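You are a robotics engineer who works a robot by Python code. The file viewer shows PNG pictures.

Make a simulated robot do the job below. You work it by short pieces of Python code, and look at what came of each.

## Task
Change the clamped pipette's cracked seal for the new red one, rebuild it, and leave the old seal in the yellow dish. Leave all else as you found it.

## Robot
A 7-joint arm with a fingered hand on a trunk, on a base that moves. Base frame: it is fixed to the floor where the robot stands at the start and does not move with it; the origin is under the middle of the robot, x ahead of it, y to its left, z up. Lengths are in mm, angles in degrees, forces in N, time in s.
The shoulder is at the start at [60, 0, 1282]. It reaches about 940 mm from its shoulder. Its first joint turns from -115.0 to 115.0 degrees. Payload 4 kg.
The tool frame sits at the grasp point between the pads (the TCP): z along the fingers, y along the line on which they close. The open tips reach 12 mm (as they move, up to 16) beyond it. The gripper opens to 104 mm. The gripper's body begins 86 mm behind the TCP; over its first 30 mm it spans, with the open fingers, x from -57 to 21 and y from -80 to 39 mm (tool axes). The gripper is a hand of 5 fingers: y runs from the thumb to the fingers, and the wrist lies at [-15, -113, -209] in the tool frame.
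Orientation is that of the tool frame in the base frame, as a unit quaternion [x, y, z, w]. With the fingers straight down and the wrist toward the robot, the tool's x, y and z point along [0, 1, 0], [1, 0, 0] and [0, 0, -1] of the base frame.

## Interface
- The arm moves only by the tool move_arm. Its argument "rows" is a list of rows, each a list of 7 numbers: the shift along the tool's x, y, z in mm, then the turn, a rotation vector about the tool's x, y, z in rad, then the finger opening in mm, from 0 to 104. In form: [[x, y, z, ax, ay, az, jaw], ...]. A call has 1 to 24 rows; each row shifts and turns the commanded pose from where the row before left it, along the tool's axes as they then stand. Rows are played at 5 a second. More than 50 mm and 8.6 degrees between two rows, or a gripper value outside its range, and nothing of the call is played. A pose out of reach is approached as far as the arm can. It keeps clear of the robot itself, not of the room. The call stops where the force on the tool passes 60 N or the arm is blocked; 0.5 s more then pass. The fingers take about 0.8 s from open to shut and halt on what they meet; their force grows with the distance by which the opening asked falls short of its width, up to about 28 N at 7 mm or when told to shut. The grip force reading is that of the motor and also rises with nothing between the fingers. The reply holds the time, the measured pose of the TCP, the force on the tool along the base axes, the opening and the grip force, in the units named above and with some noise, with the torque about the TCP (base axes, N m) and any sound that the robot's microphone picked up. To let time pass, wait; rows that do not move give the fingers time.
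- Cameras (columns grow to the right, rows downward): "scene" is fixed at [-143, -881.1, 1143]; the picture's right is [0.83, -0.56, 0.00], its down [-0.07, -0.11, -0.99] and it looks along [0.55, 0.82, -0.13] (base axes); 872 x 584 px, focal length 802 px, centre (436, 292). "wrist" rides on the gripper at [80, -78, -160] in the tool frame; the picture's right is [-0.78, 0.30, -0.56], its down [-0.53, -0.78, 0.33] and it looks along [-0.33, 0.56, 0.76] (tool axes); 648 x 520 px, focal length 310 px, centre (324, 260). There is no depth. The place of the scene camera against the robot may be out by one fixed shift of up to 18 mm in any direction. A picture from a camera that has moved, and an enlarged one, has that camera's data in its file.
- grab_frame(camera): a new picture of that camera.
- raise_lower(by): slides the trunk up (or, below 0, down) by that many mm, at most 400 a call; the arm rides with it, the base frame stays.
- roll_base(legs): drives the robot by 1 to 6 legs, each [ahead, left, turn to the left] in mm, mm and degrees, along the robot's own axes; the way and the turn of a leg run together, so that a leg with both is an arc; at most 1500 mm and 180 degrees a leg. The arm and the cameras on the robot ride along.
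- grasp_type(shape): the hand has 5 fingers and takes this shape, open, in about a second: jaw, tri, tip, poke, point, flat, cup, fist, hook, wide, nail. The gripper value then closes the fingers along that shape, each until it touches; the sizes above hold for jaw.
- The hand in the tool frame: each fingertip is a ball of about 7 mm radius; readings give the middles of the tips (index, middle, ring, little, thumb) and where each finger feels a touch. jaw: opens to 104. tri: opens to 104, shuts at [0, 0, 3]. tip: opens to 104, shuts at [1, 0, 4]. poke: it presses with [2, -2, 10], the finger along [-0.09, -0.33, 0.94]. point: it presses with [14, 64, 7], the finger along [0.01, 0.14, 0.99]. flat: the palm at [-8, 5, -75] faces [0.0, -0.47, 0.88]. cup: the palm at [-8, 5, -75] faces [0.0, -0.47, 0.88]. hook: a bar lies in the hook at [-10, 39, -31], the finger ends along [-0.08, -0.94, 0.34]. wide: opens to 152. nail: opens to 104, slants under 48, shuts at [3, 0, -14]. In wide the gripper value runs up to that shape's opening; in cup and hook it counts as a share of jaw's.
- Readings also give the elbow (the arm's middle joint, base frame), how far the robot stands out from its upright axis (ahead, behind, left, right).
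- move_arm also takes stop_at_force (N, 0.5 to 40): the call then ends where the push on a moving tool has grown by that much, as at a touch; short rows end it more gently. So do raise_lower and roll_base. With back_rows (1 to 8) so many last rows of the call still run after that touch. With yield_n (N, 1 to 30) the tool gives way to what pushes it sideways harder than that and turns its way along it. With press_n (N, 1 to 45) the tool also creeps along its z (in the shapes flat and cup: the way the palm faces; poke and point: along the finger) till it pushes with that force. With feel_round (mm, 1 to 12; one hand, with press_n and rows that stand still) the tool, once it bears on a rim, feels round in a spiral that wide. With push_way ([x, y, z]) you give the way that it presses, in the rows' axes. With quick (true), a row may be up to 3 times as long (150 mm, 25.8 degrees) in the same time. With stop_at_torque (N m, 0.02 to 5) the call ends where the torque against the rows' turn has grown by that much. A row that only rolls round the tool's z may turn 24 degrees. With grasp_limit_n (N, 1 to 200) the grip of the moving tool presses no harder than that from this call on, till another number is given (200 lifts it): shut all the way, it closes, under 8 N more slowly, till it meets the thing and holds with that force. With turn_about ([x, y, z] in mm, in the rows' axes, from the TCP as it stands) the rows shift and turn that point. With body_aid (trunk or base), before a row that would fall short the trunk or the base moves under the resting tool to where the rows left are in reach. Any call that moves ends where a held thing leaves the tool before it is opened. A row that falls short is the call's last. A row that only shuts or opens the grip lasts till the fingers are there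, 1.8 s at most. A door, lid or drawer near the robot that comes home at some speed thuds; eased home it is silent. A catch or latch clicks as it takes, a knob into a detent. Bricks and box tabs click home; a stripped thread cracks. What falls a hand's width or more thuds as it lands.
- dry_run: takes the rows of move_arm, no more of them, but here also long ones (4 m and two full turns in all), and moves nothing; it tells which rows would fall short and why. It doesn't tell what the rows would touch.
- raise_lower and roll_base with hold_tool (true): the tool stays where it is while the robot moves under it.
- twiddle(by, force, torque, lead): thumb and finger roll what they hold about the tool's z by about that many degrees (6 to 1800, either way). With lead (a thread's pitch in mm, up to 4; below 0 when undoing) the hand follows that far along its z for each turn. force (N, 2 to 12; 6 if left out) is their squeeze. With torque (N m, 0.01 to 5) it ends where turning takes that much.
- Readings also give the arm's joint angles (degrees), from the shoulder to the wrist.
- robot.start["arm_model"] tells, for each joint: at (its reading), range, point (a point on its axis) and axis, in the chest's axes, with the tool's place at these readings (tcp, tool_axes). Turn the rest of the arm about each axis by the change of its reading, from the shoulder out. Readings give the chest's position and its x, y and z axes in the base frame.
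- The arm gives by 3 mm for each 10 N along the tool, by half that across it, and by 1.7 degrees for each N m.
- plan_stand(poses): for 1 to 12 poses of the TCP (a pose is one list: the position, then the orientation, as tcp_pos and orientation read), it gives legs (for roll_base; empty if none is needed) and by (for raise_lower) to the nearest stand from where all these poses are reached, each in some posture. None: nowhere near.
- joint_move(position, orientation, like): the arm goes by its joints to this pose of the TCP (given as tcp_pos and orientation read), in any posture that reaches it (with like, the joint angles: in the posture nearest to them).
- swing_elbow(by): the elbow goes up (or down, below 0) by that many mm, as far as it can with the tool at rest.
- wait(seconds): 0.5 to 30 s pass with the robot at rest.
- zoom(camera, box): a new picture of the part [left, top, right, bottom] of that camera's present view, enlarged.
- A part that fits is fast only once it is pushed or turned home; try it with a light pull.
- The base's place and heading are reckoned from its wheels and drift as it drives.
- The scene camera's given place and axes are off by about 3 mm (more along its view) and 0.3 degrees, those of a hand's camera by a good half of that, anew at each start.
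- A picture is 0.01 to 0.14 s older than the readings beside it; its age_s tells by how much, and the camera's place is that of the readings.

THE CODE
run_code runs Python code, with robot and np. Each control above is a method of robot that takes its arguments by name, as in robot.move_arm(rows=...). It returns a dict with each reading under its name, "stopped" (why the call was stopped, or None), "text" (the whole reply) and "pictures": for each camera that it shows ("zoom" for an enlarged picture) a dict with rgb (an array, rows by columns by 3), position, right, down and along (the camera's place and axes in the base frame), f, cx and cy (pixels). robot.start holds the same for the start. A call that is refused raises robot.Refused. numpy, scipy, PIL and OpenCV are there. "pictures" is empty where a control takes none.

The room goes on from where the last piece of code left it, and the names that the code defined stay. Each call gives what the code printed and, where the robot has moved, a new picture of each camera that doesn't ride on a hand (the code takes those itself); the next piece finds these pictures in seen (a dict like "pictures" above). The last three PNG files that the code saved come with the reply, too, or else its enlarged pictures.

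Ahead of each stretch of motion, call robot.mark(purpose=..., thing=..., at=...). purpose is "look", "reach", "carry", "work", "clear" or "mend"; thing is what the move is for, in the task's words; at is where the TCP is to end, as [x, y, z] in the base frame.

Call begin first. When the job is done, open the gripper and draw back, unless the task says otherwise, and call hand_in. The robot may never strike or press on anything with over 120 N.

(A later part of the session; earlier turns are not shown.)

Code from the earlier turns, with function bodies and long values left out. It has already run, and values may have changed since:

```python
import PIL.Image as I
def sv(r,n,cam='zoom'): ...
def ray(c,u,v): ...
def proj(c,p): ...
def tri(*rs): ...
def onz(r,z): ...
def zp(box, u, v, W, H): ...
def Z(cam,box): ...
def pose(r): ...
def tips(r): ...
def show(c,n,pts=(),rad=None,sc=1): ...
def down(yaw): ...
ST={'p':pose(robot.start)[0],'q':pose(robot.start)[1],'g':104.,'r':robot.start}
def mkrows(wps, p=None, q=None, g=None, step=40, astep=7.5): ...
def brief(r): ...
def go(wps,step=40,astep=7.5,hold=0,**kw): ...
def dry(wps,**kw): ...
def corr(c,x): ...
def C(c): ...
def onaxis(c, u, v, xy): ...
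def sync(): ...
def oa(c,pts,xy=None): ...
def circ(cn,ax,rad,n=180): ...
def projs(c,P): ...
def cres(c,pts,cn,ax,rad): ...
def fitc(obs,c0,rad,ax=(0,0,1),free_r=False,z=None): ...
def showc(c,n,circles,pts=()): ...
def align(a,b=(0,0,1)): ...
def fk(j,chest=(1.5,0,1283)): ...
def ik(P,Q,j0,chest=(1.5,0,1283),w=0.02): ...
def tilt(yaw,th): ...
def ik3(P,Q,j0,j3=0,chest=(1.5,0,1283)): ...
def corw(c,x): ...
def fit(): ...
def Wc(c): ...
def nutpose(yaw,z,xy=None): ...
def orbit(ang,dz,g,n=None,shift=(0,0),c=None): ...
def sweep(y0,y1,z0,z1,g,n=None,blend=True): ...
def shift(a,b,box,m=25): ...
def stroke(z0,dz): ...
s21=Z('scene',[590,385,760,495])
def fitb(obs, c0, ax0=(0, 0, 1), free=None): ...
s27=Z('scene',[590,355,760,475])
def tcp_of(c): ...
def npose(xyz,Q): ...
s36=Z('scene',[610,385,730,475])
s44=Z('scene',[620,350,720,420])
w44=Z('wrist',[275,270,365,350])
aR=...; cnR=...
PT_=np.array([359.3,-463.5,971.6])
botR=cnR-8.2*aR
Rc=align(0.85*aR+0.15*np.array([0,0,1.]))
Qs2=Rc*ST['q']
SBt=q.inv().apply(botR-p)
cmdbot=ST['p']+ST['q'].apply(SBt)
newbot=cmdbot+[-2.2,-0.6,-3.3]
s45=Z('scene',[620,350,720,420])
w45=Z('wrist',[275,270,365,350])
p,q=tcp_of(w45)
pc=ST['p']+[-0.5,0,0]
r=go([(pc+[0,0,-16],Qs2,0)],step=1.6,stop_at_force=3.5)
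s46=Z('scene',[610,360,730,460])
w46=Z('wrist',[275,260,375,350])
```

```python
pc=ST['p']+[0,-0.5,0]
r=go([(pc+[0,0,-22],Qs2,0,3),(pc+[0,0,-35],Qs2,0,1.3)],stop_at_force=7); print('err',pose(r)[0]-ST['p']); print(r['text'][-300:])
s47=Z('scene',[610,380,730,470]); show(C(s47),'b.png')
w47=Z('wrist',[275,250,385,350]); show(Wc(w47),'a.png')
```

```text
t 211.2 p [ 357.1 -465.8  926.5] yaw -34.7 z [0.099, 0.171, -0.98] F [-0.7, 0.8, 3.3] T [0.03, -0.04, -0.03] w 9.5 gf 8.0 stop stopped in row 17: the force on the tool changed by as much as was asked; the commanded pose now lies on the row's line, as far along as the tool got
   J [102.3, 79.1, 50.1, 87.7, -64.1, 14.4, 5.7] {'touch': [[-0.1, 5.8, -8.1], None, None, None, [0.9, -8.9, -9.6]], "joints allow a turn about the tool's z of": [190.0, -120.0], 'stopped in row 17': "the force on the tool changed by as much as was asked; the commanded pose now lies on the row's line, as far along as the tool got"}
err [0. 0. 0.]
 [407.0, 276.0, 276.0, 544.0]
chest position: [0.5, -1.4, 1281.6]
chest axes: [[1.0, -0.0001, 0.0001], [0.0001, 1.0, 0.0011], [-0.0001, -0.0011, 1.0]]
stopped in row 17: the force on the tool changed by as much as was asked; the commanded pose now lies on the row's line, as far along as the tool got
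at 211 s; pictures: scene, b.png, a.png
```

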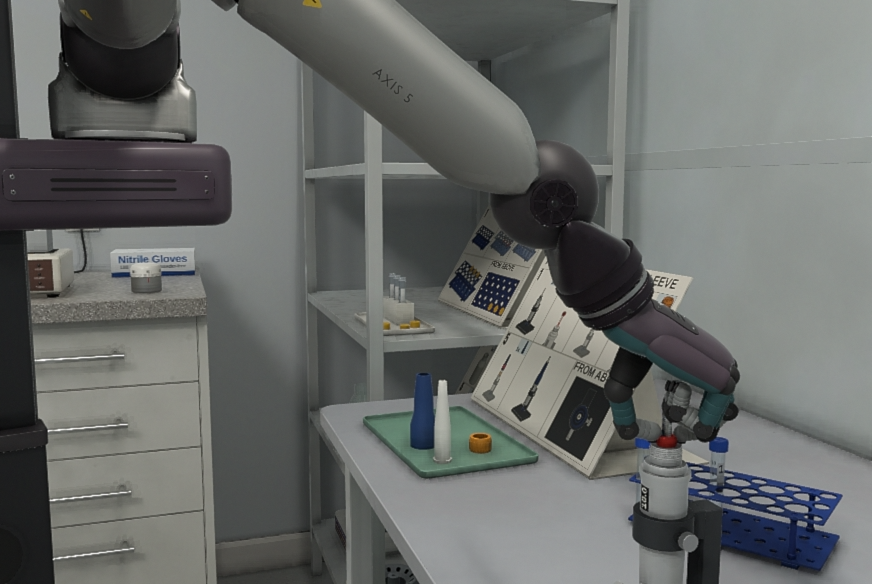

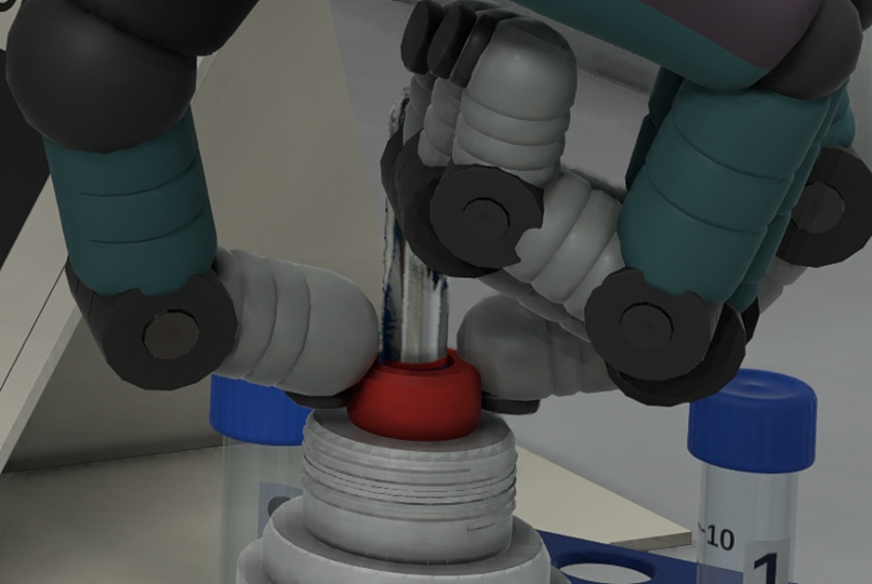

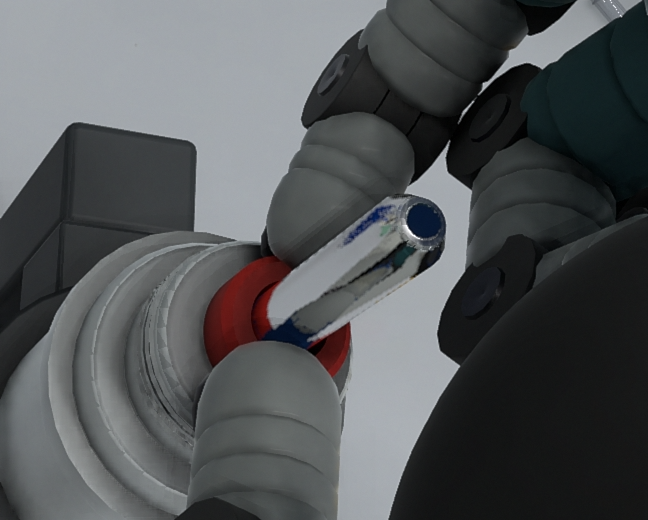

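```python
robot.mark(purpose='clear',thing='new red seal on the piston',at=[360,-455,1000])
ST['p']=np.array([pc[0],pc[1],926.3]); ST['q']=Qs2
r=go([(ST['p']+[0,0,0.5],Qs2,26)])
r=go([(ST['p']+[0,0,55],Qs2,28,18),(ST['p']+[15,50,85],down(-30),40)])
s48=Z('scene',[590,355,760,475]); show(C(s48),'b.png')
print('new seal',oa(s48,[(391,451)]))
a=s27['rgb'];b=s48['rgb']
I.fromarray(np.hstack([a[300:560,250:530],b[300:560,250:530]])).resize((1120,520),I.LANCZOS).save('a.png')
s49=Z('scene',[400,360,490,475]); show(C(s49),'c.png')
```

```text
t 212.7 p [ 357.3 -465.6  926.9] yaw -34.7 z [0.099, 0.171, -0.98] F [-1.2, 0.1, 0.6] T [0.01, -0.01, 0.04] w 25.6 gf 0.0 stop None
   J [102.3, 78.9, 50.0, 87.9, -64.1, 14.1, 5.8] {"joints allow a turn about the tool's z of": [190.0, -120.0]}
t 214.6 p [ 372.5 -414.  1011.5] yaw -29.7 z [0.003, -0.001, -1.0] F [0.6, 0.0, 0.1] T [0.0, -0.02, 0.02] w 40.8 gf 0.1 stop None
   J [82.8, 50.0, 27.7, 104.5, -65.1, -2.3, 25.6] {"joints allow a turn about the tool's z of": [0.0, 0.0]}
new seal [(927.5, 0.01)]
at 215 s; pictures: scene, b.png, a.png, c.png
```

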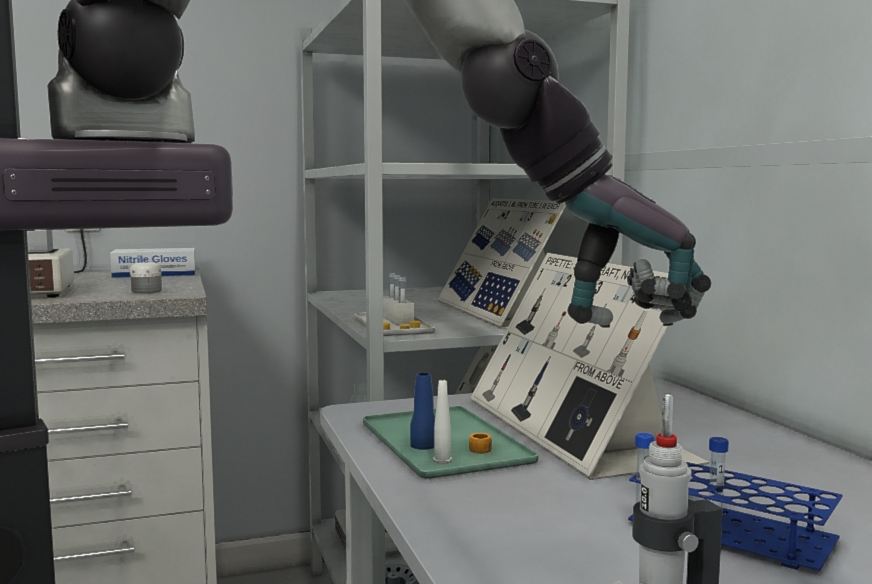

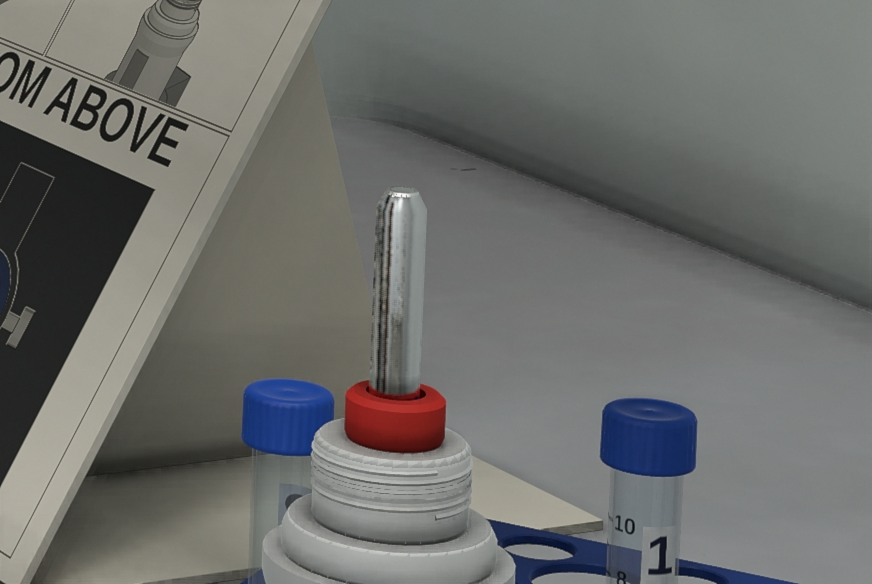

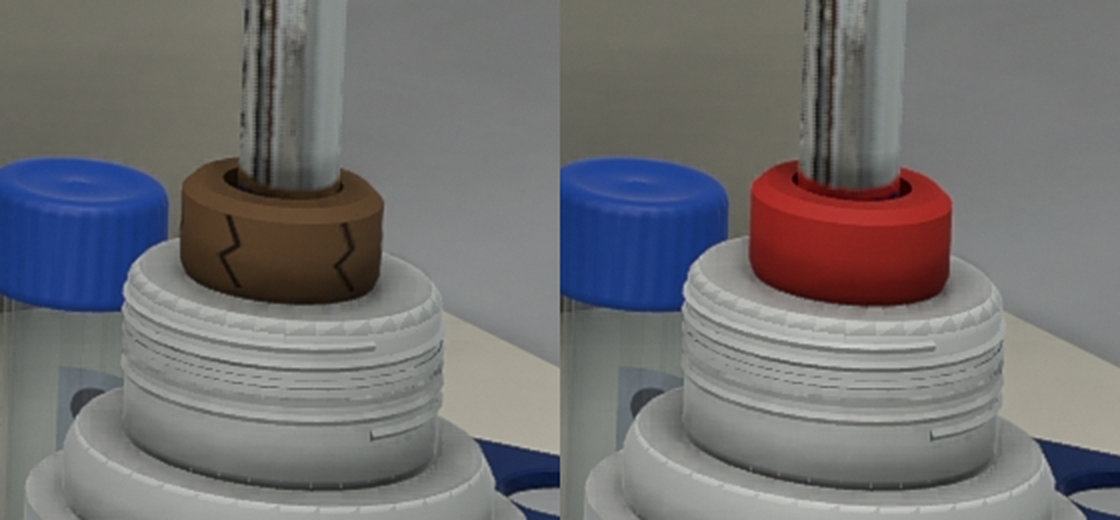

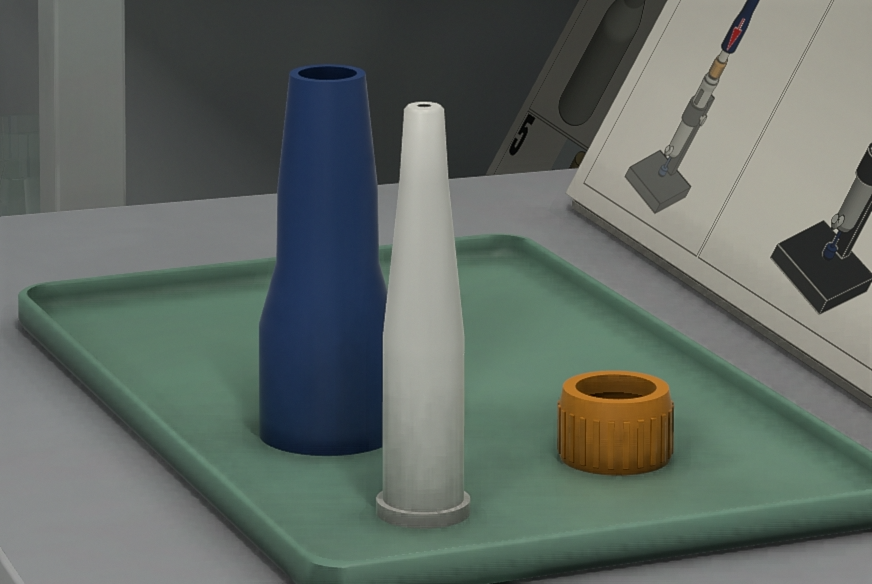

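```python
robot.mark(purpose='reach',thing='white shaft on its peg',at=[470,17,827])
r=robot.grasp_type(shape='tri'); brief(r); ST['g']=104
ST['p']=(ST['p']+pose(r)[0])/2
Qd=down(-10); SHF=np.array([469.6,17.3])
wps=[([465,-10,935],Qd,46),([*SHF,895],Qd,44,25),([*SHF,827.5],Qd,38,17)]
r=go(wps,step=42,hold=2); print('err',pose(r)[0]-ST['p'],r['fingertips'])
w50=Z('wrist',[200,250,380,400]); showc(Wc(w50),'a.png',[([*SHF,754.3],(0,0,1),12.9),([*SHF,869.5],(0,0,1),1.9)],tips(r)); print(tcp_of(w50)[0])
s50=Z('scene',[400,360,490,475]); show(C(s50),'b.png',tips(r),7)
```

```text
t 215.5 p [ 373.8 -415.1 1011.5] yaw -29.6 z [0.003, 0.002, -1.0] F [0.4, 0.5, 0.0] T [0.01, 0.0, 0.0] w 101.1 gf 0.0 stop None
   J [82.9, 50.1, 27.9, 104.4, -65.1, -2.1, 25.5] {}
t 220.3 p [469.9  16.7 828.7] yaw -9.8 z [0.002, 0.004, -1.0] F [0.2, 0.6, 0.0] T [-0.02, 0.0, -0.01] w 38.0 gf 0.0 stop None
   J [-3.2, 72.6, 0.7, 113.8, 12.0, -43.5, 1.8] {'mean force': [0.21, 0.15, -0.14], "joints allow a turn about the tool's z of": [330.0, -340.0]}
err [ 0.3 -0.6  1.2] [[8.7, 25.2, 4.4], [-9.0, 25.7, 3.8], [-25.0, -7.1, -55.0], [-36.7, -7.9, -62.5], [-0.3, -27.6, 2.5]]
[470.35  17.53 829.08]
at 220 s; pictures: scene, a.png, b.png
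```

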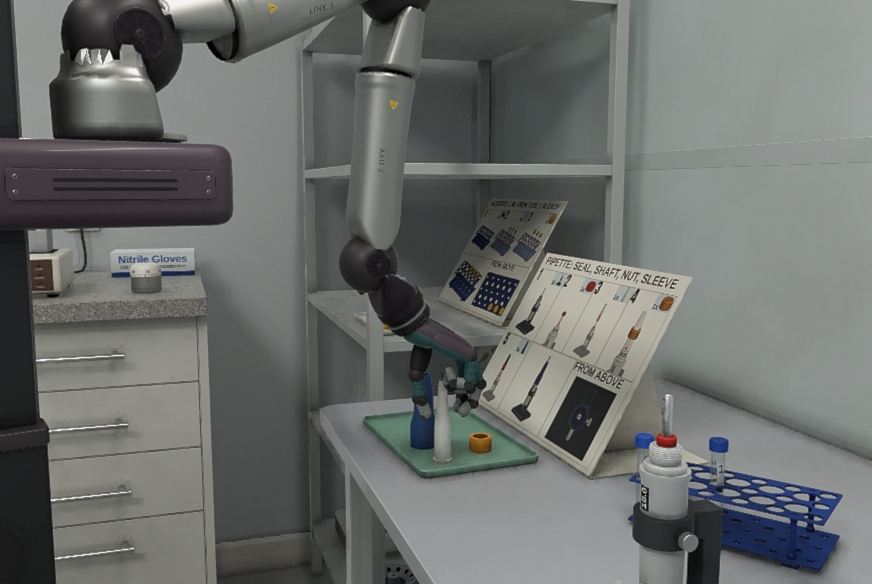

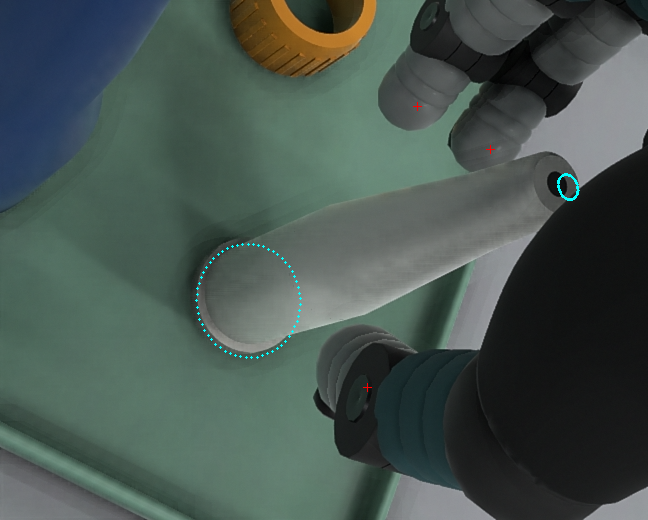

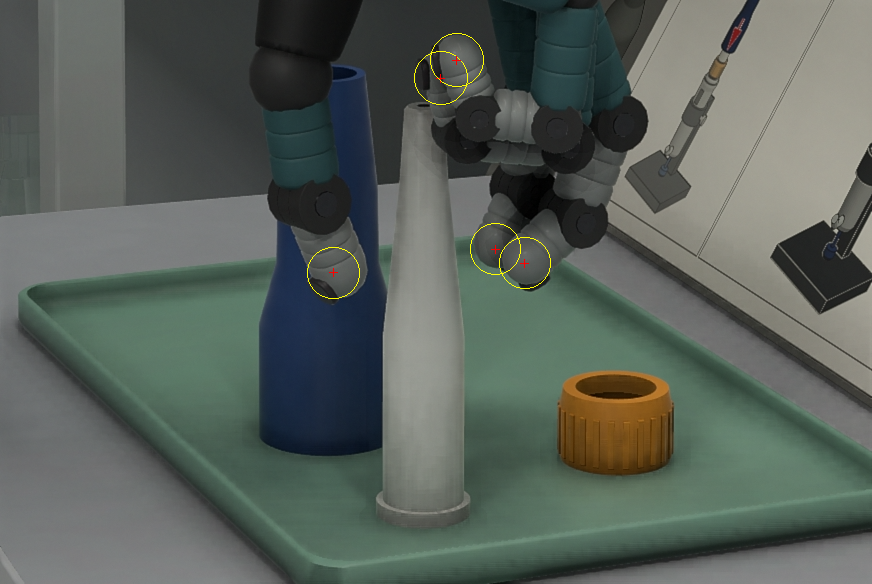

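```python
pc=ST['p']+[0.2,0.8,-0.5]
r=go([(pc,Qd,28),(pc,Qd,0)],hold=1,grasp_limit_n=14); print(r['fingertips'])
assert sum(t is not None for t in r['touch'])==3
robot.mark(purpose='carry',thing='white shaft to the pipette',at=[359,-463,1002])
Qh=down(-25)
r=go([(pc+[0,0,30],Qd,0,8),(pc+[0,-10,70],Qd,0,40),([385,-380,1085],down(-22),0),([*PT_[:2],1085],Qh,0,35)],step=44)
r=go([([*PT_[:2],1054],Qh,0,10)],hold=2); print('err',pose(r)[0]-ST['p'],r['fingertips']); r51=r
s51=Z('scene',[590,280,760,420]); show(C(s51),'b.png')
w51=Z('wrist',[200,260,370,400]); show(Wc(w51),'a.png',[PT_])
```

```text
t 222.4 p [469.4  17.8 828.9] yaw -9.8 z [0.002, 0.004, -1.0] F [0.2, 0.3, 0.9] T [-0.05, 0.02, 0.02] w 10.5 gf 9.5 stop None
   J [-3.3, 72.9, 0.7, 113.6, 12.1, -43.6, 1.7] {'mean force': [0.01, -0.43, 0.58], 'touch': [[5.6, 5.9, 3.1], [-6.5, 6.8, 3.3], None, None, [0.7, -10.0, 2.8]], "joints allow a turn about the tool's z of": [320.0, -340.0]}
[[8.8, 10.0, 3.5], [-8.3, 11.0, 4.0], [-24.7, -6.7, -59.7], [-35.4, -8.2, -66.2], [0.3, -14.7, 2.6]]
t 227.9 p [ 360.6 -463.  1083. ] yaw -24.9 z [0.004, 0.0, -1.0] F [0.8, -0.1, -0.3] T [-0.01, 0.0, 0.03] w 9.2 gf 11.9 stop None
   J [107.2, 61.5, 62.7, 95.9, -59.9, 26.1, -1.5] {'touch': [[5.4, 5.6, 3.7], [-7.1, 7.4, 4.5], None, None, [-0.4, -9.0, 3.2]], "joints allow a turn about the tool's z of": [200.0, -150.0]}
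t 229.2 p [ 361.7 -464.3 1052.6] yaw -24.9 z [0.004, 0.0, -1.0] F [0.1, -0.8, -0.5] T [-0.01, 0.02, -0.02] w 9.2 gf 11.6 stop None
   J [105.6, 63.7, 59.3, 95.7, -63.0, 22.8, 0.3] {'mean force': [-0.06, 0.13, -0.3], 'touch': [[6.0, 6.6, 4.0], [-6.5, 6.7, 4.8], None, None, [-0.2, -8.5, 2.4]], "joints allow a turn about the tool's z of": [10.0, -160.0]}
err [ 2.4 -0.8 -1.4] [[10.2, 9.4, 4.7], [-9.3, 10.8, 4.1], [-24.9, -5.2, -65.8], [-36.6, -5.0, -70.3], [-0.4, -14.3, 4.0]]
at 229 s; pictures: scene, b.png, a.png
```

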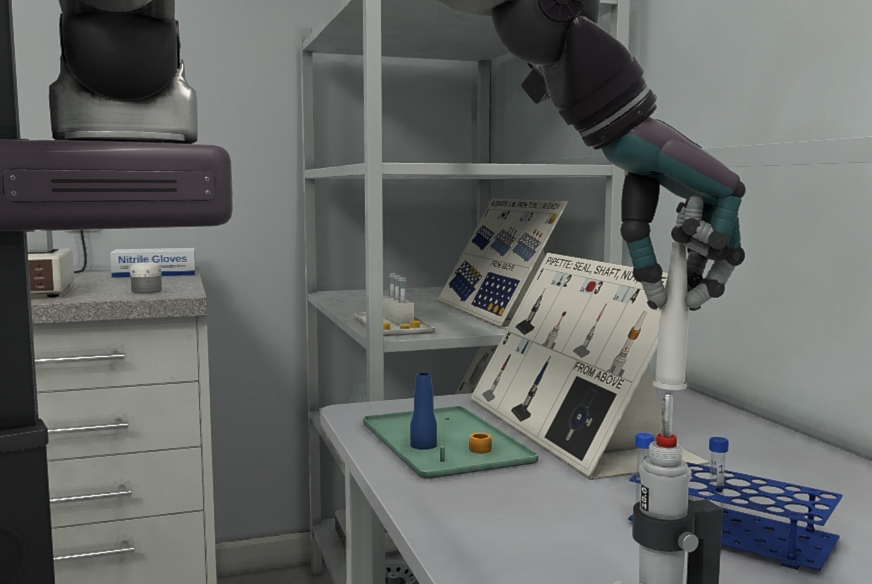

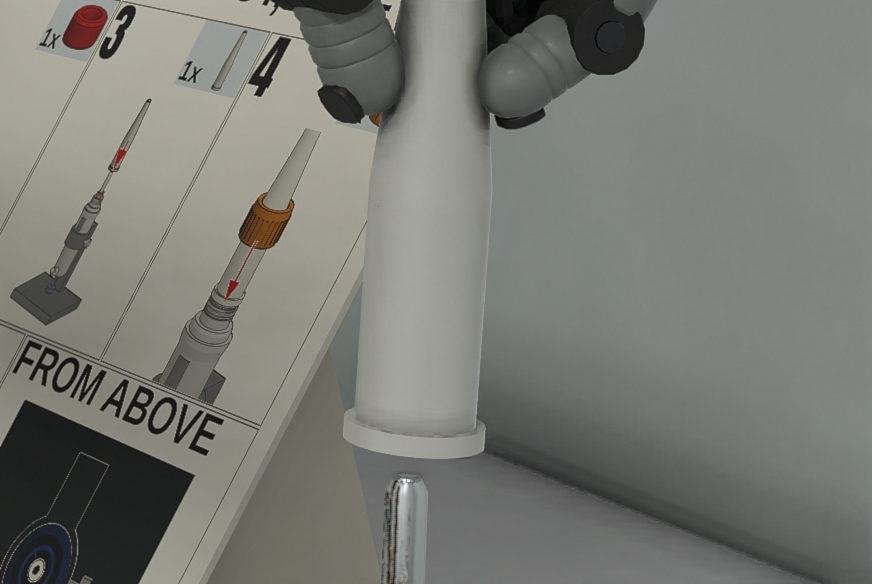

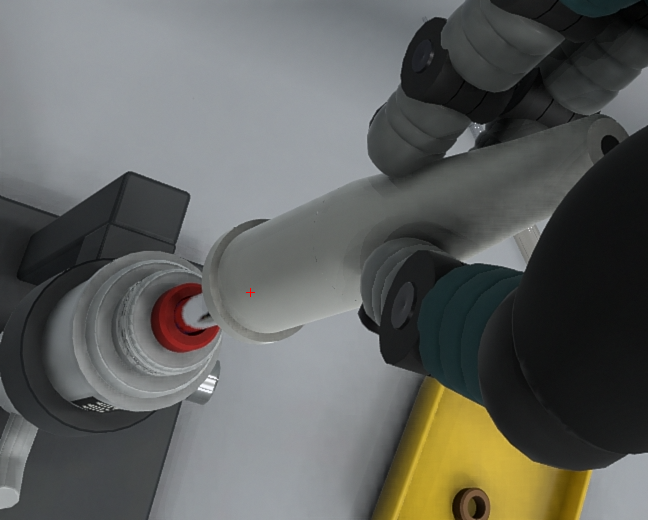

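```python
cnS,aS=fitb([(Wc(w51),[(203,280),(210,250),(233,226),(210,312),(238,337),(268,343)],0,12.9),
 (C(s51),[(343,437),(370,451),(415,458),(460,458),(485,450)],0,12.9),
 (C(s51),[(369,180),(492,186)],50,11.2),
 (Wc(w51),[(601,145),(604,136),(612,135),(606,156)],115,1.9)],[361,-464,978])
se=fitc([(Wc(w51),[(174,312),(180,298),(180,326),(195,333)]),(C(s48),[(367,392),(396,401),(424,394)])],[359,-463,938],4.5)
showc(Wc(w51),'a.png',[(cnS,aS,12.9),(cnS+115*aS,aS,1.9),(se[:3],(0,0,1),4.5),([*PT_[:2],937],(0,0,1),8),([*PT_[:2],928.5],(0,0,1),12.5)]); showc(C(s51),'b.png',[(cnS,aS,12.9),(cnS+50*aS,aS,11.2),(PT_,(0,0,1),2.6)])
```

```text
centre [ 360.96 -462.91  977.97] axis [0.012, -0.015, 1.0] tilt 1.1 rms 0.21
fit [ 359.22 -463.45  937.35    4.5 ] rms 0.18
at 229 s; pictures: a.png, b.png
```

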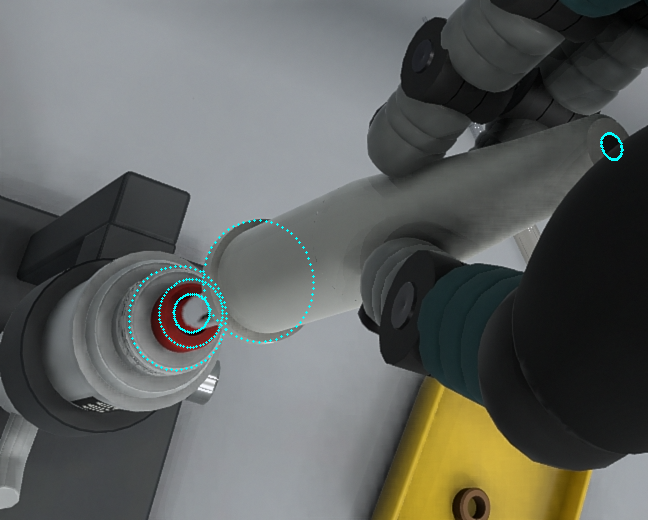

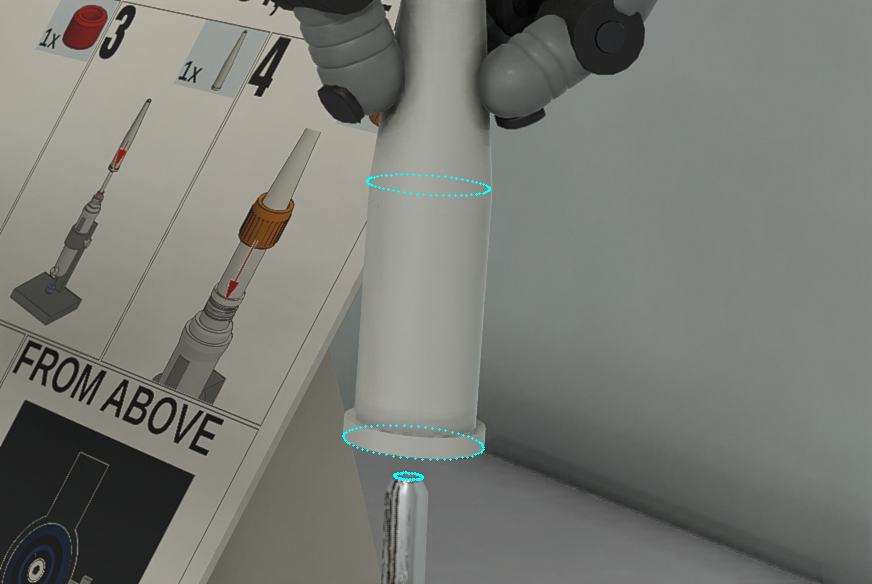

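```python
p,q=tcp_of(w51); SHT=q.inv().apply(cnS-p); Qh2=align(aS)*ST['q']
foot=ST['p']+ST['q'].apply(SHT)+[-1.6,-0.5,0]; pc=foot-Qh2.apply(SHT)
robot.mark(purpose='work',thing='seat the white shaft over the seal',at=[359,-463,1003])
r=go([(pc+[0,0,-4],Qh2,0,2),(pc+[0,0,-35],Qh2,0,2.5)],stop_at_force=3); print('err',pose(r)[0]-ST['p'])
s52=Z('scene',[600,380,740,475]); show(C(s52),'b.png')
w52=Z('wrist',[200,290,300,370]); show(Wc(w52),'a.png')
```

```text
t 233.1 p [ 357.5 -463.9 1018.4] yaw -24.9 z [0.009, -0.011, -1.0] F [-0.3, 0.9, -0.6] T [0.0, -0.01, 0.0] w 9.2 gf 11.7 stop None
   J [103.4, 65.1, 53.5, 96.0, -66.1, 16.6, 2.5] {'touch': [[5.7, 6.2, 3.6], [-6.8, 7.1, 4.8], None, None, [0.4, -8.8, 2.6]], "joints allow a turn about the tool's z of": [0.0, -160.0]}
err [ 0.67 -1.04 -0.6 ]
at 233 s; pictures: scene, b.png, a.png
```

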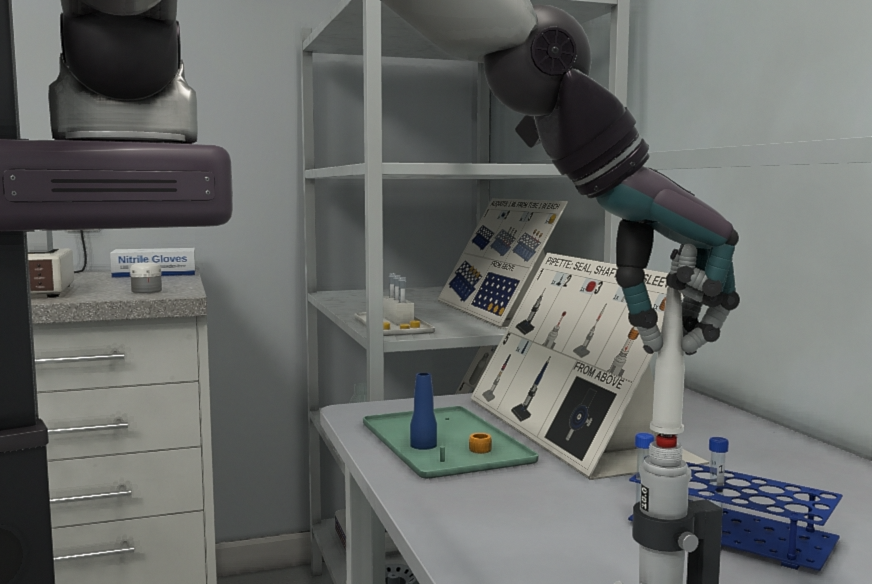

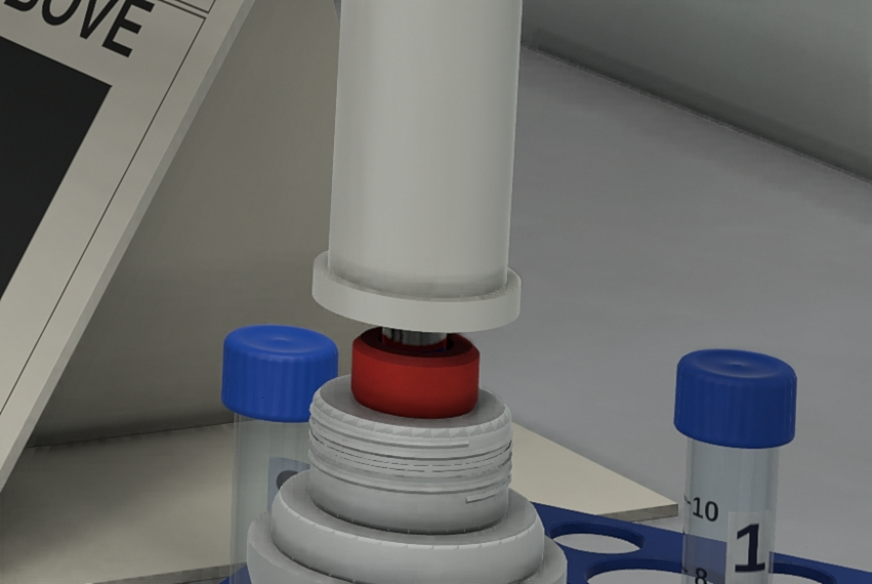

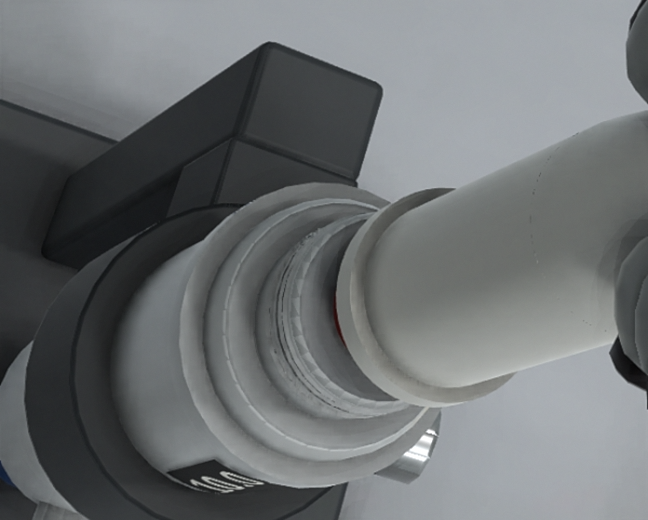

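```python
pc=ST['p']+[0.3,0.3,0]
r=go([(pc+[0,0,-20],Qh2,0,1.4)],stop_at_force=7); print(r['text'][-200:])
s53=Z('scene',[590,385,760,495]); show(C(s53),'b.png')
a=s21['rgb'];b=s53['rgb']
I.fromarray(np.hstack([a[220:480,250:530],b[220:480,250:530]])).resize((1120,520),I.LANCZOS).save('a.png')
```

```text
t 236.7 p [ 359.5 -463.7 1003. ] yaw -24.9 z [0.008, -0.012, -1.0] F [0.1, -0.4, 2.1] T [-0.05, 0.0, 0.01] w 10.4 gf 13.9 stop stopped in row 15: the force on the tool changed by as much as was asked; the commanded pose now lies on the row's line, as far along as the tool got
   J [102.5, 66.3, 51.9, 95.7, -68.6, 15.1, 4.4] {'touch': [[5.8, 7.2, 4.3], [-5.6, 7.1, 7.1], None, None, [-0.4, -10.1, 3.2]], "joints allow a turn about the tool's z of": [0.0, -160.0], 'stopped in row 15': "the force on the tool changed by as much as was asked; the commanded pose now lies on the row's line, as far along as the tool got"}
0002], [0.0, 1.0, 0.0012], [0.0002, -0.0012, 1.0]]
stopped in row 15: the force on the tool changed by as much as was asked; the commanded pose now lies on the row's line, as far along as the tool got
at 237 s; pictures: scene, b.png, a.png
```

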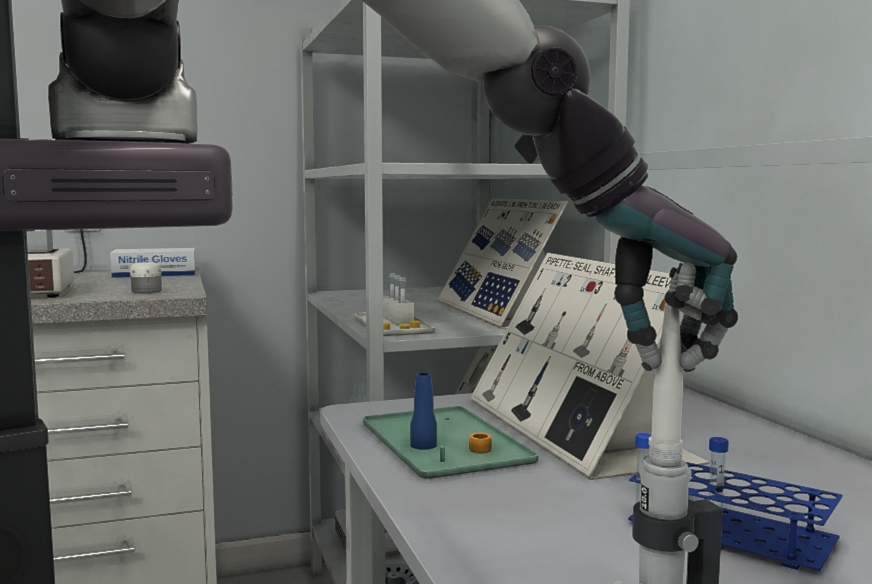

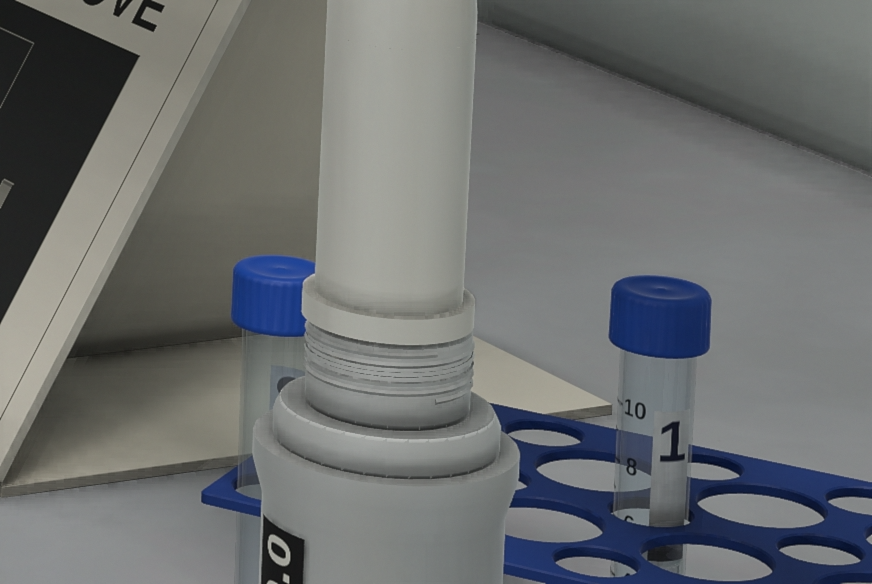

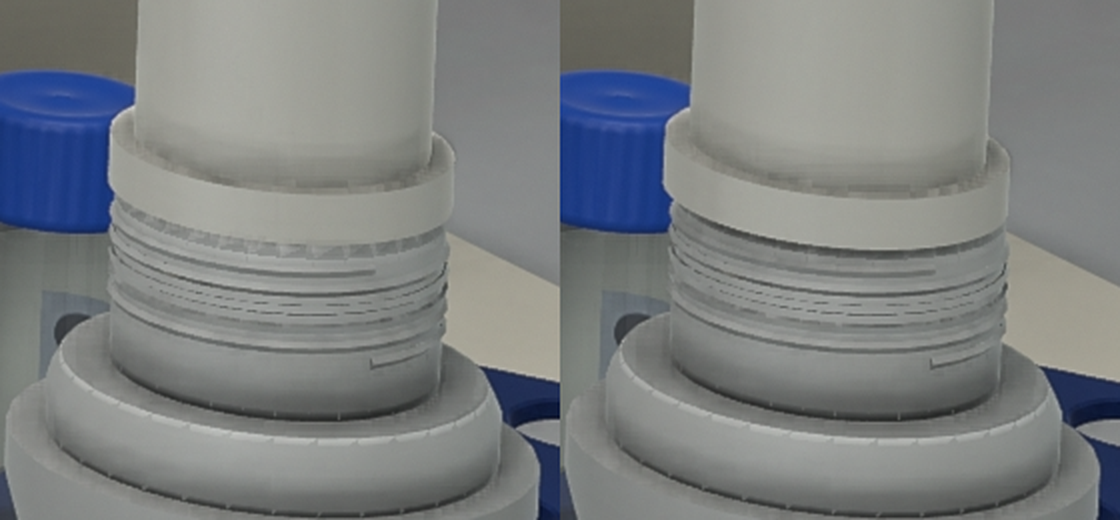

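```python
robot.mark(purpose='clear',thing='white shaft',at=[365,-445,1080])
ST['p']=np.array([pc[0],pc[1],1003.6]); ST['q']=Qh2
r=go([(ST['p'],Qh2,38)])
r=go([(ST['p']+[0,0,62],Qh2,42,31),(ST['p']+[15,45,85],down(-24),48)])
s54=Z('scene',[590,290,760,495]); show(C(s54),'c.png')
robot.mark(purpose='reach',thing='orange nut on the tray',at=[542,24,772])
TH=31; TIPC=np.array([0.3,0,3.5]); NXY=np.array([542.5,25.5])
P,Qn=nutpose(-20,769.5,NXY)
wps=[(P+[-12,-45,100],Qn,50),(P+[0,0,45],Qn,50,30),(P+[0,0,6],Qn,48,13)]
print(robot.dry_run(rows=mkrows(wps,step=42)[0])['text'])
r=go(wps,step=42,hold=2); print('err',pose(r)[0]-ST['p'],r['fingertips'])
w55=Z('wrist',[250,260,390,380]); showc(Wc(w55),'a.png',[([*NXY,775.5],(0,0,1),11.7),([*NXY,775.5],(0,0,1),15.2)],tips(r)); print(tcp_of(w55)[0])
s55=Z('scene',[420,390,520,480]); showc(C(s55),'b.png',[([*NXY,775.5],(0,0,1),15.2)],tips(r))
```

```text
t 238.3 p [ 357.  -463.4 1003.6] yaw -24.9 z [0.008, -0.012, -1.0] F [-1.1, 0.5, 0.4] T [-0.01, -0.03, 0.01] w 39.1 gf 0.0 stop None
   J [102.4, 66.3, 51.8, 95.7, -68.6, 15.0, 4.5] {'mean force': [-0.02, 0.04, 0.54], "joints allow a turn about the tool's z of": [0.0, -160.0]}
t 239.8 p [ 373.4 -417.9 1086.7] yaw -23.7 z [0.002, 0.004, -1.0] F [-0.7, -0.4, -0.2] T [-0.01, 0.0, -0.01] w 47.3 gf 0.0 stop None
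   J [105.4, 55.7, 60.7, 103.0, -61.6, 21.7, 6.1] {"joints allow a turn about the tool's z of": [10.0, -170.0]}
every row is in reach
fingertips at the last pose, as now bent (base frame): [[574.0, 21.0, 780.0], [569.0, 7.0, 771.0], [518.0, -22.0, 814.0], [513.0, -35.0, 813.0], [512.0, 35.0, 776.0]]
t 244.8 p [541.5  23.3 778.1] yaw -19.7 z [0.174, 0.483, -0.858] F [-0.4, 0.3, -0.7] T [0.02, 0.0, 0.0] w 48.2 gf 0.0 stop None
   J [28.3, 90.3, 18.7, 95.1, -22.5, -41.2, 17.9] {'mean force': [0.12, 0.25, -0.09], "joints allow a turn about the tool's z of": [60.0, -320.0]}
err [-0.3  -0.26 -0.25] [[8.6, 31.0, 4.2], [-8.3, 30.2, 3.9], [-25.1, -7.0, -55.9], [-36.9, -8.1, -62.2], [-0.2, -31.6, 3.2]]
[541.34  23.1  777.77]
at 245 s; pictures: scene, c.png, a.png, b.png
```

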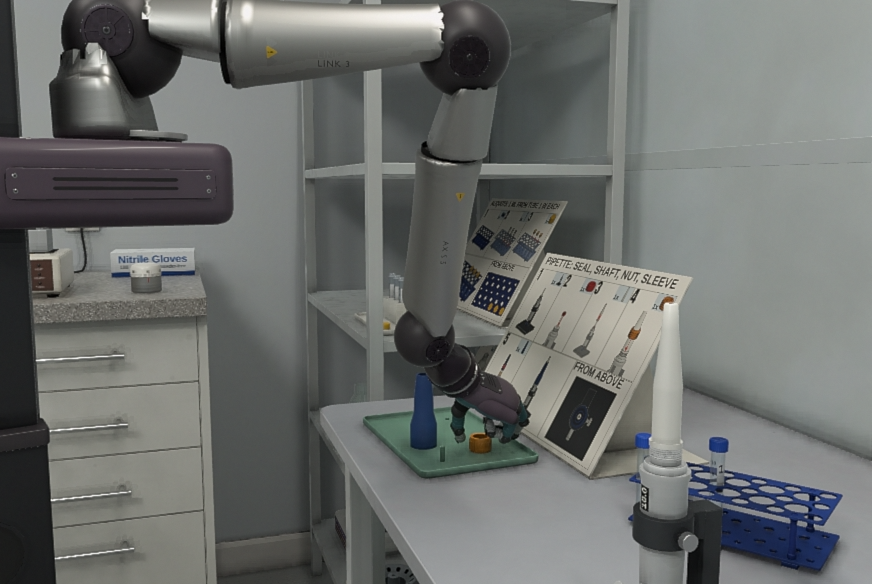

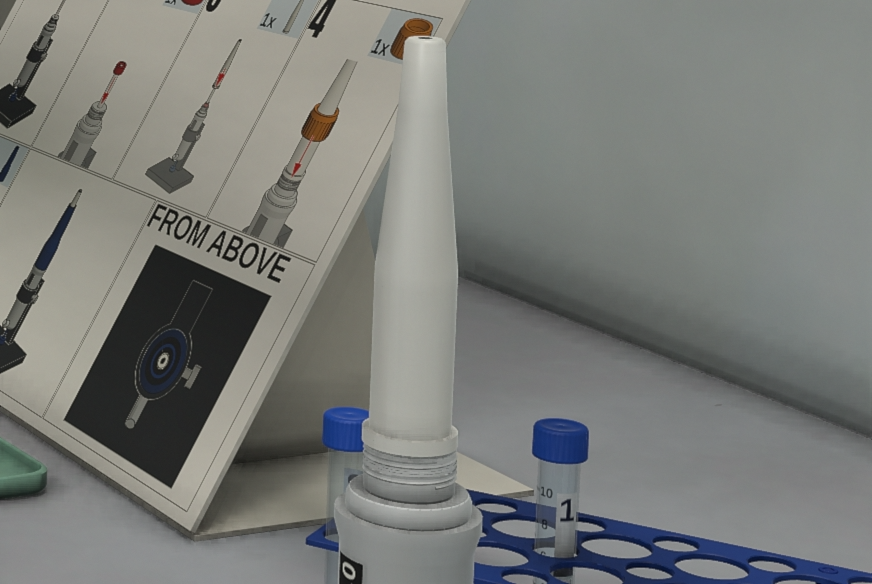

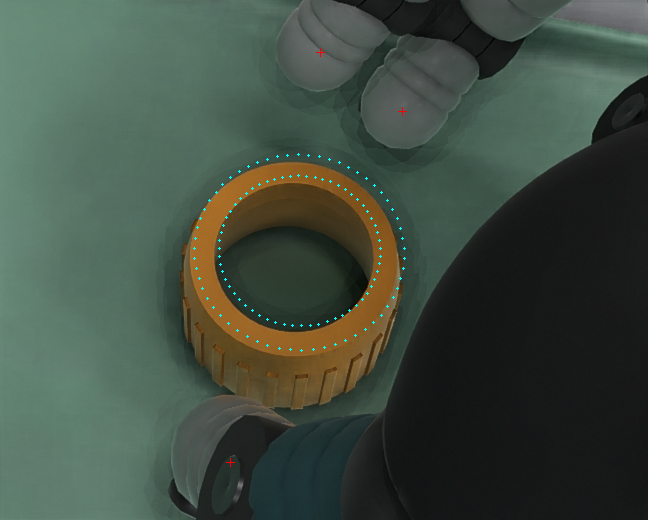

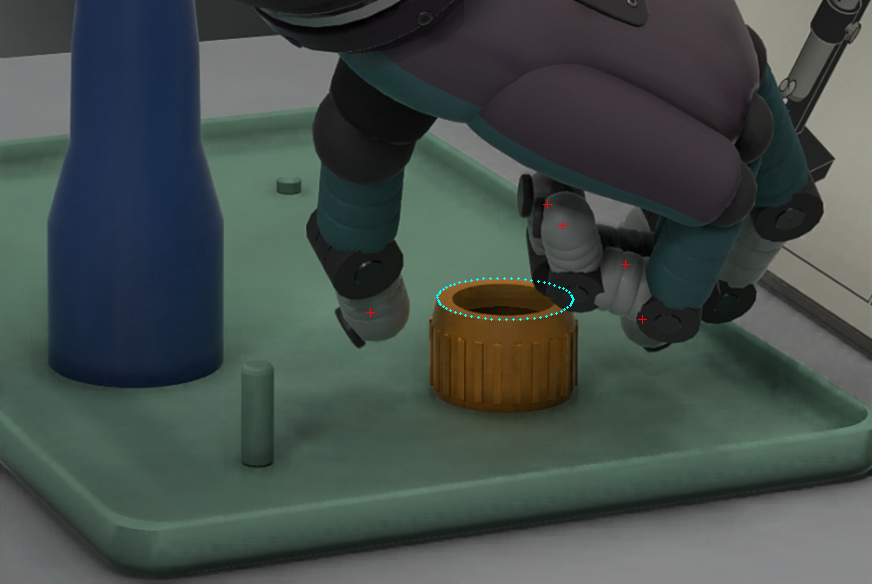

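```python
pc=ST['p']+[-0.3,0.8,0]
r=go([(pc+[0,0,-6.8],Qn,44,1.7)],stop_at_force=2)
z=pose(r)[0][2]+0.4 if r['stopped'] else pc[2]-6.8
ST['p']=np.array([pc[0],pc[1],z-0.4 if r['stopped'] else z]); ST['q']=Qn
r=go([([pc[0],pc[1],z],Qn,0)],hold=2,grasp_limit_n=12); print(r['fingertips'])
w56=Z('wrist',[250,260,390,380]); show(Wc(w56),'a.png',tips(r))
s56=Z('scene',[420,390,520,480]); show(C(s56),'b.png',tips(r))
assert sum(t is not None for t in r['touch'])==3
robot.mark(purpose='carry',thing='orange nut onto the shaft',at=[358,-465,938])
AX=np.array([358.8,-463.5])
Ph,_=nutpose(-20,1068)
wps=[(ST['p']+[0,0,24],Qn,0,12),(ST['p']+[-10,-40,100],Qn,0),(Ph+[20,70,22],Qn,0),(Ph+[0,0,14],Qn,0,37),(Ph,Qn,0,7)]
r=go(wps,step=42,hold=2); print('err',pose(r)[0]-ST['p'],r['fingertips']); r57=r
s57=Z('scene',[590,215,760,335]); show(C(s57),'c.png')
w57=Z('wrist',[250,260,390,380]); show(Wc(w57),'d.png',tips(r))
```

```text
t 246.5 p [541.9  21.9 771.5] yaw -19.7 z [0.174, 0.483, -0.858] F [0.1, -0.9, 0.0] T [-0.01, 0.0, 0.01] w 44.5 gf 0.2 stop None
   J [28.3, 91.4, 18.6, 94.1, -22.9, -41.3, 18.0] {"joints allow a turn about the tool's z of": [60.0, -320.0]}
t 248.4 p [542.1  22.2 771.7] yaw -19.7 z [0.175, 0.482, -0.859] F [0.6, 0.5, 0.4] T [0.0, 0.0, 0.0] w 25.8 gf 11.6 stop None
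   J [28.2, 91.3, 18.6, 94.1, -22.9, -41.4, 18.0] {'mean force': [0.1, 0.16, 0.13], 'touch': [[8.1, 15.3, 4.0], [-7.9, 13.2, 5.2], None, None, [0.7, -15.8, 3.1]], "joints allow a turn about the tool's z of": [60.0, -320.0]}
[[9.7, 19.5, 4.5], [-9.5, 18.1, 3.5], [-23.9, -7.2, -61.4], [-35.5, -6.6, -67.7], [-0.1, -19.8, 3.5]]
t 253.6 p [ 359.5 -469.  1071.5] yaw -19.7 z [0.177, 0.485, -0.856] F [-0.6, 0.9, -0.5] T [-0.01, 0.02, 0.01] w 25.1 gf 12.1 stop None
   J [78.2, 57.7, 6.3, 72.8, -130.4, -60.6, 105.7] {'mean force': [-0.05, 0.1, 0.0], 'touch': [[7.9, 14.7, 3.9], [-7.7, 14.2, 4.7], None, None, [0.9, -14.8, 2.8]], "joints allow a turn about the tool's z of": [60.0, -70.0]}
err [ 1.4  -3.56  0.65] [[9.7, 19.5, 4.5], [-8.9, 18.6, 4.1], [-24.9, -5.1, -64.9], [-37.3, -6.2, -69.4], [0.0, -21.2, 1.8]]
at 254 s; pictures: scene, b.png, c.png, d.png
```

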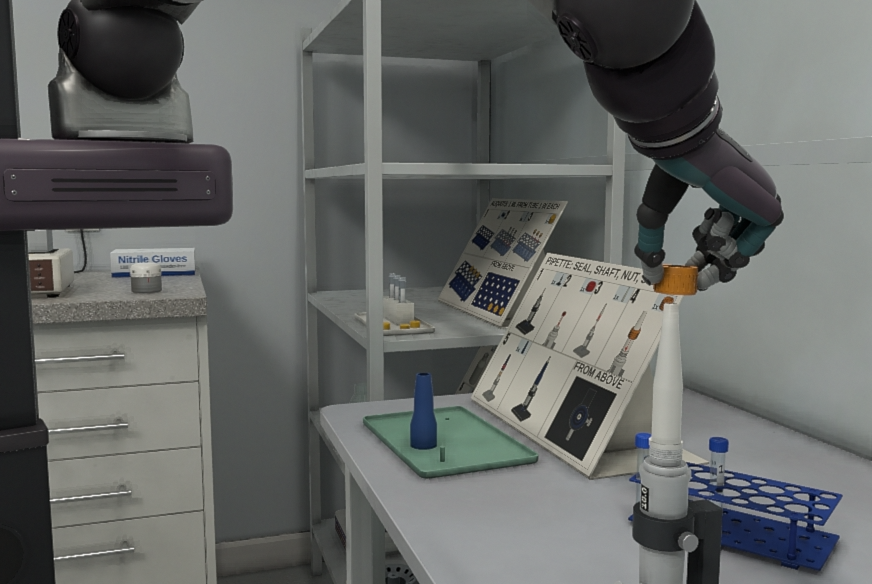

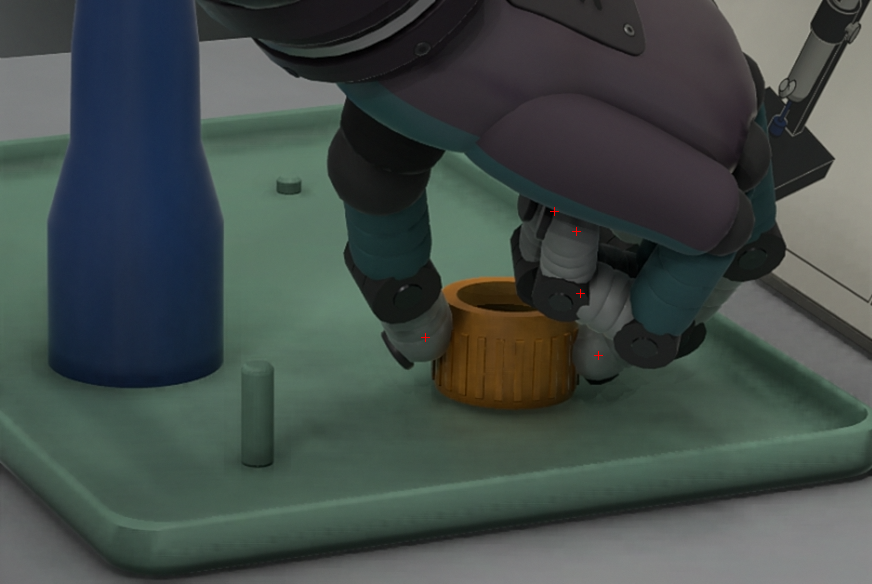

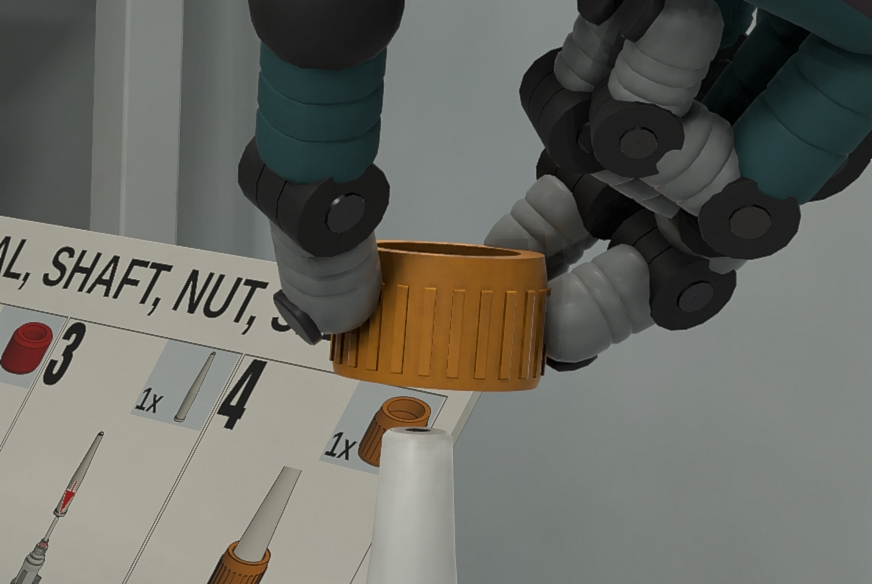

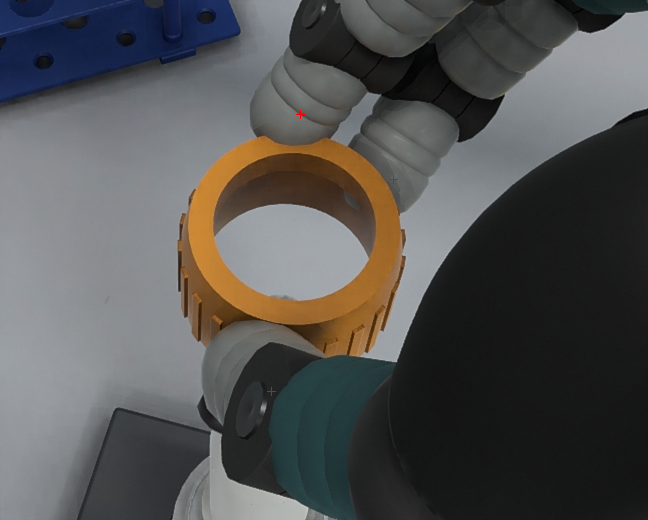

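```python
cn,a=fitb([(Wc(w57),[(213,225),(236,174),(290,152),(340,170),(375,230),(355,280),(305,300),(248,285)],0,11.7),
 (Wc(w57),[(187,222),(210,165),(250,140),(352,152),(400,230),(380,293),(305,325),(230,303)],0,15.2),
 (C(s57),[(382,241),(440,241),(500,246),(545,256),(500,262),(440,258),(385,253)],0,15.2),
 (C(s57),[(340,376),(400,386),(460,390),(525,389)],-21.5,16.0)],[360,-467,1075])
showc(Wc(w57),'a.png',[(cn,a,11.7),(cn,a,15.2),([*AX,1045],(0,0,1),5.4)]); showc(C(s57),'b.png',[(cn,a,15.2),(cn-21.5*a,a,16),([*AX,1044.5],(0,0,1),5.4)])
p,q=tcp_of(w57); NT=q.inv().apply(cn-p); NA=q.inv().apply(a); print(p,NT,NA)
```

```text
centre [ 362.54 -464.28 1074.25] axis [0.041, -0.023, 0.999] tilt 2.7 rms 0.31
[ 359.77 -467.63 1071.9 ] [4.71 1.49 0.09] [ 0.51  0.05 -0.86]
at 254 s; pictures: a.png, b.png
```

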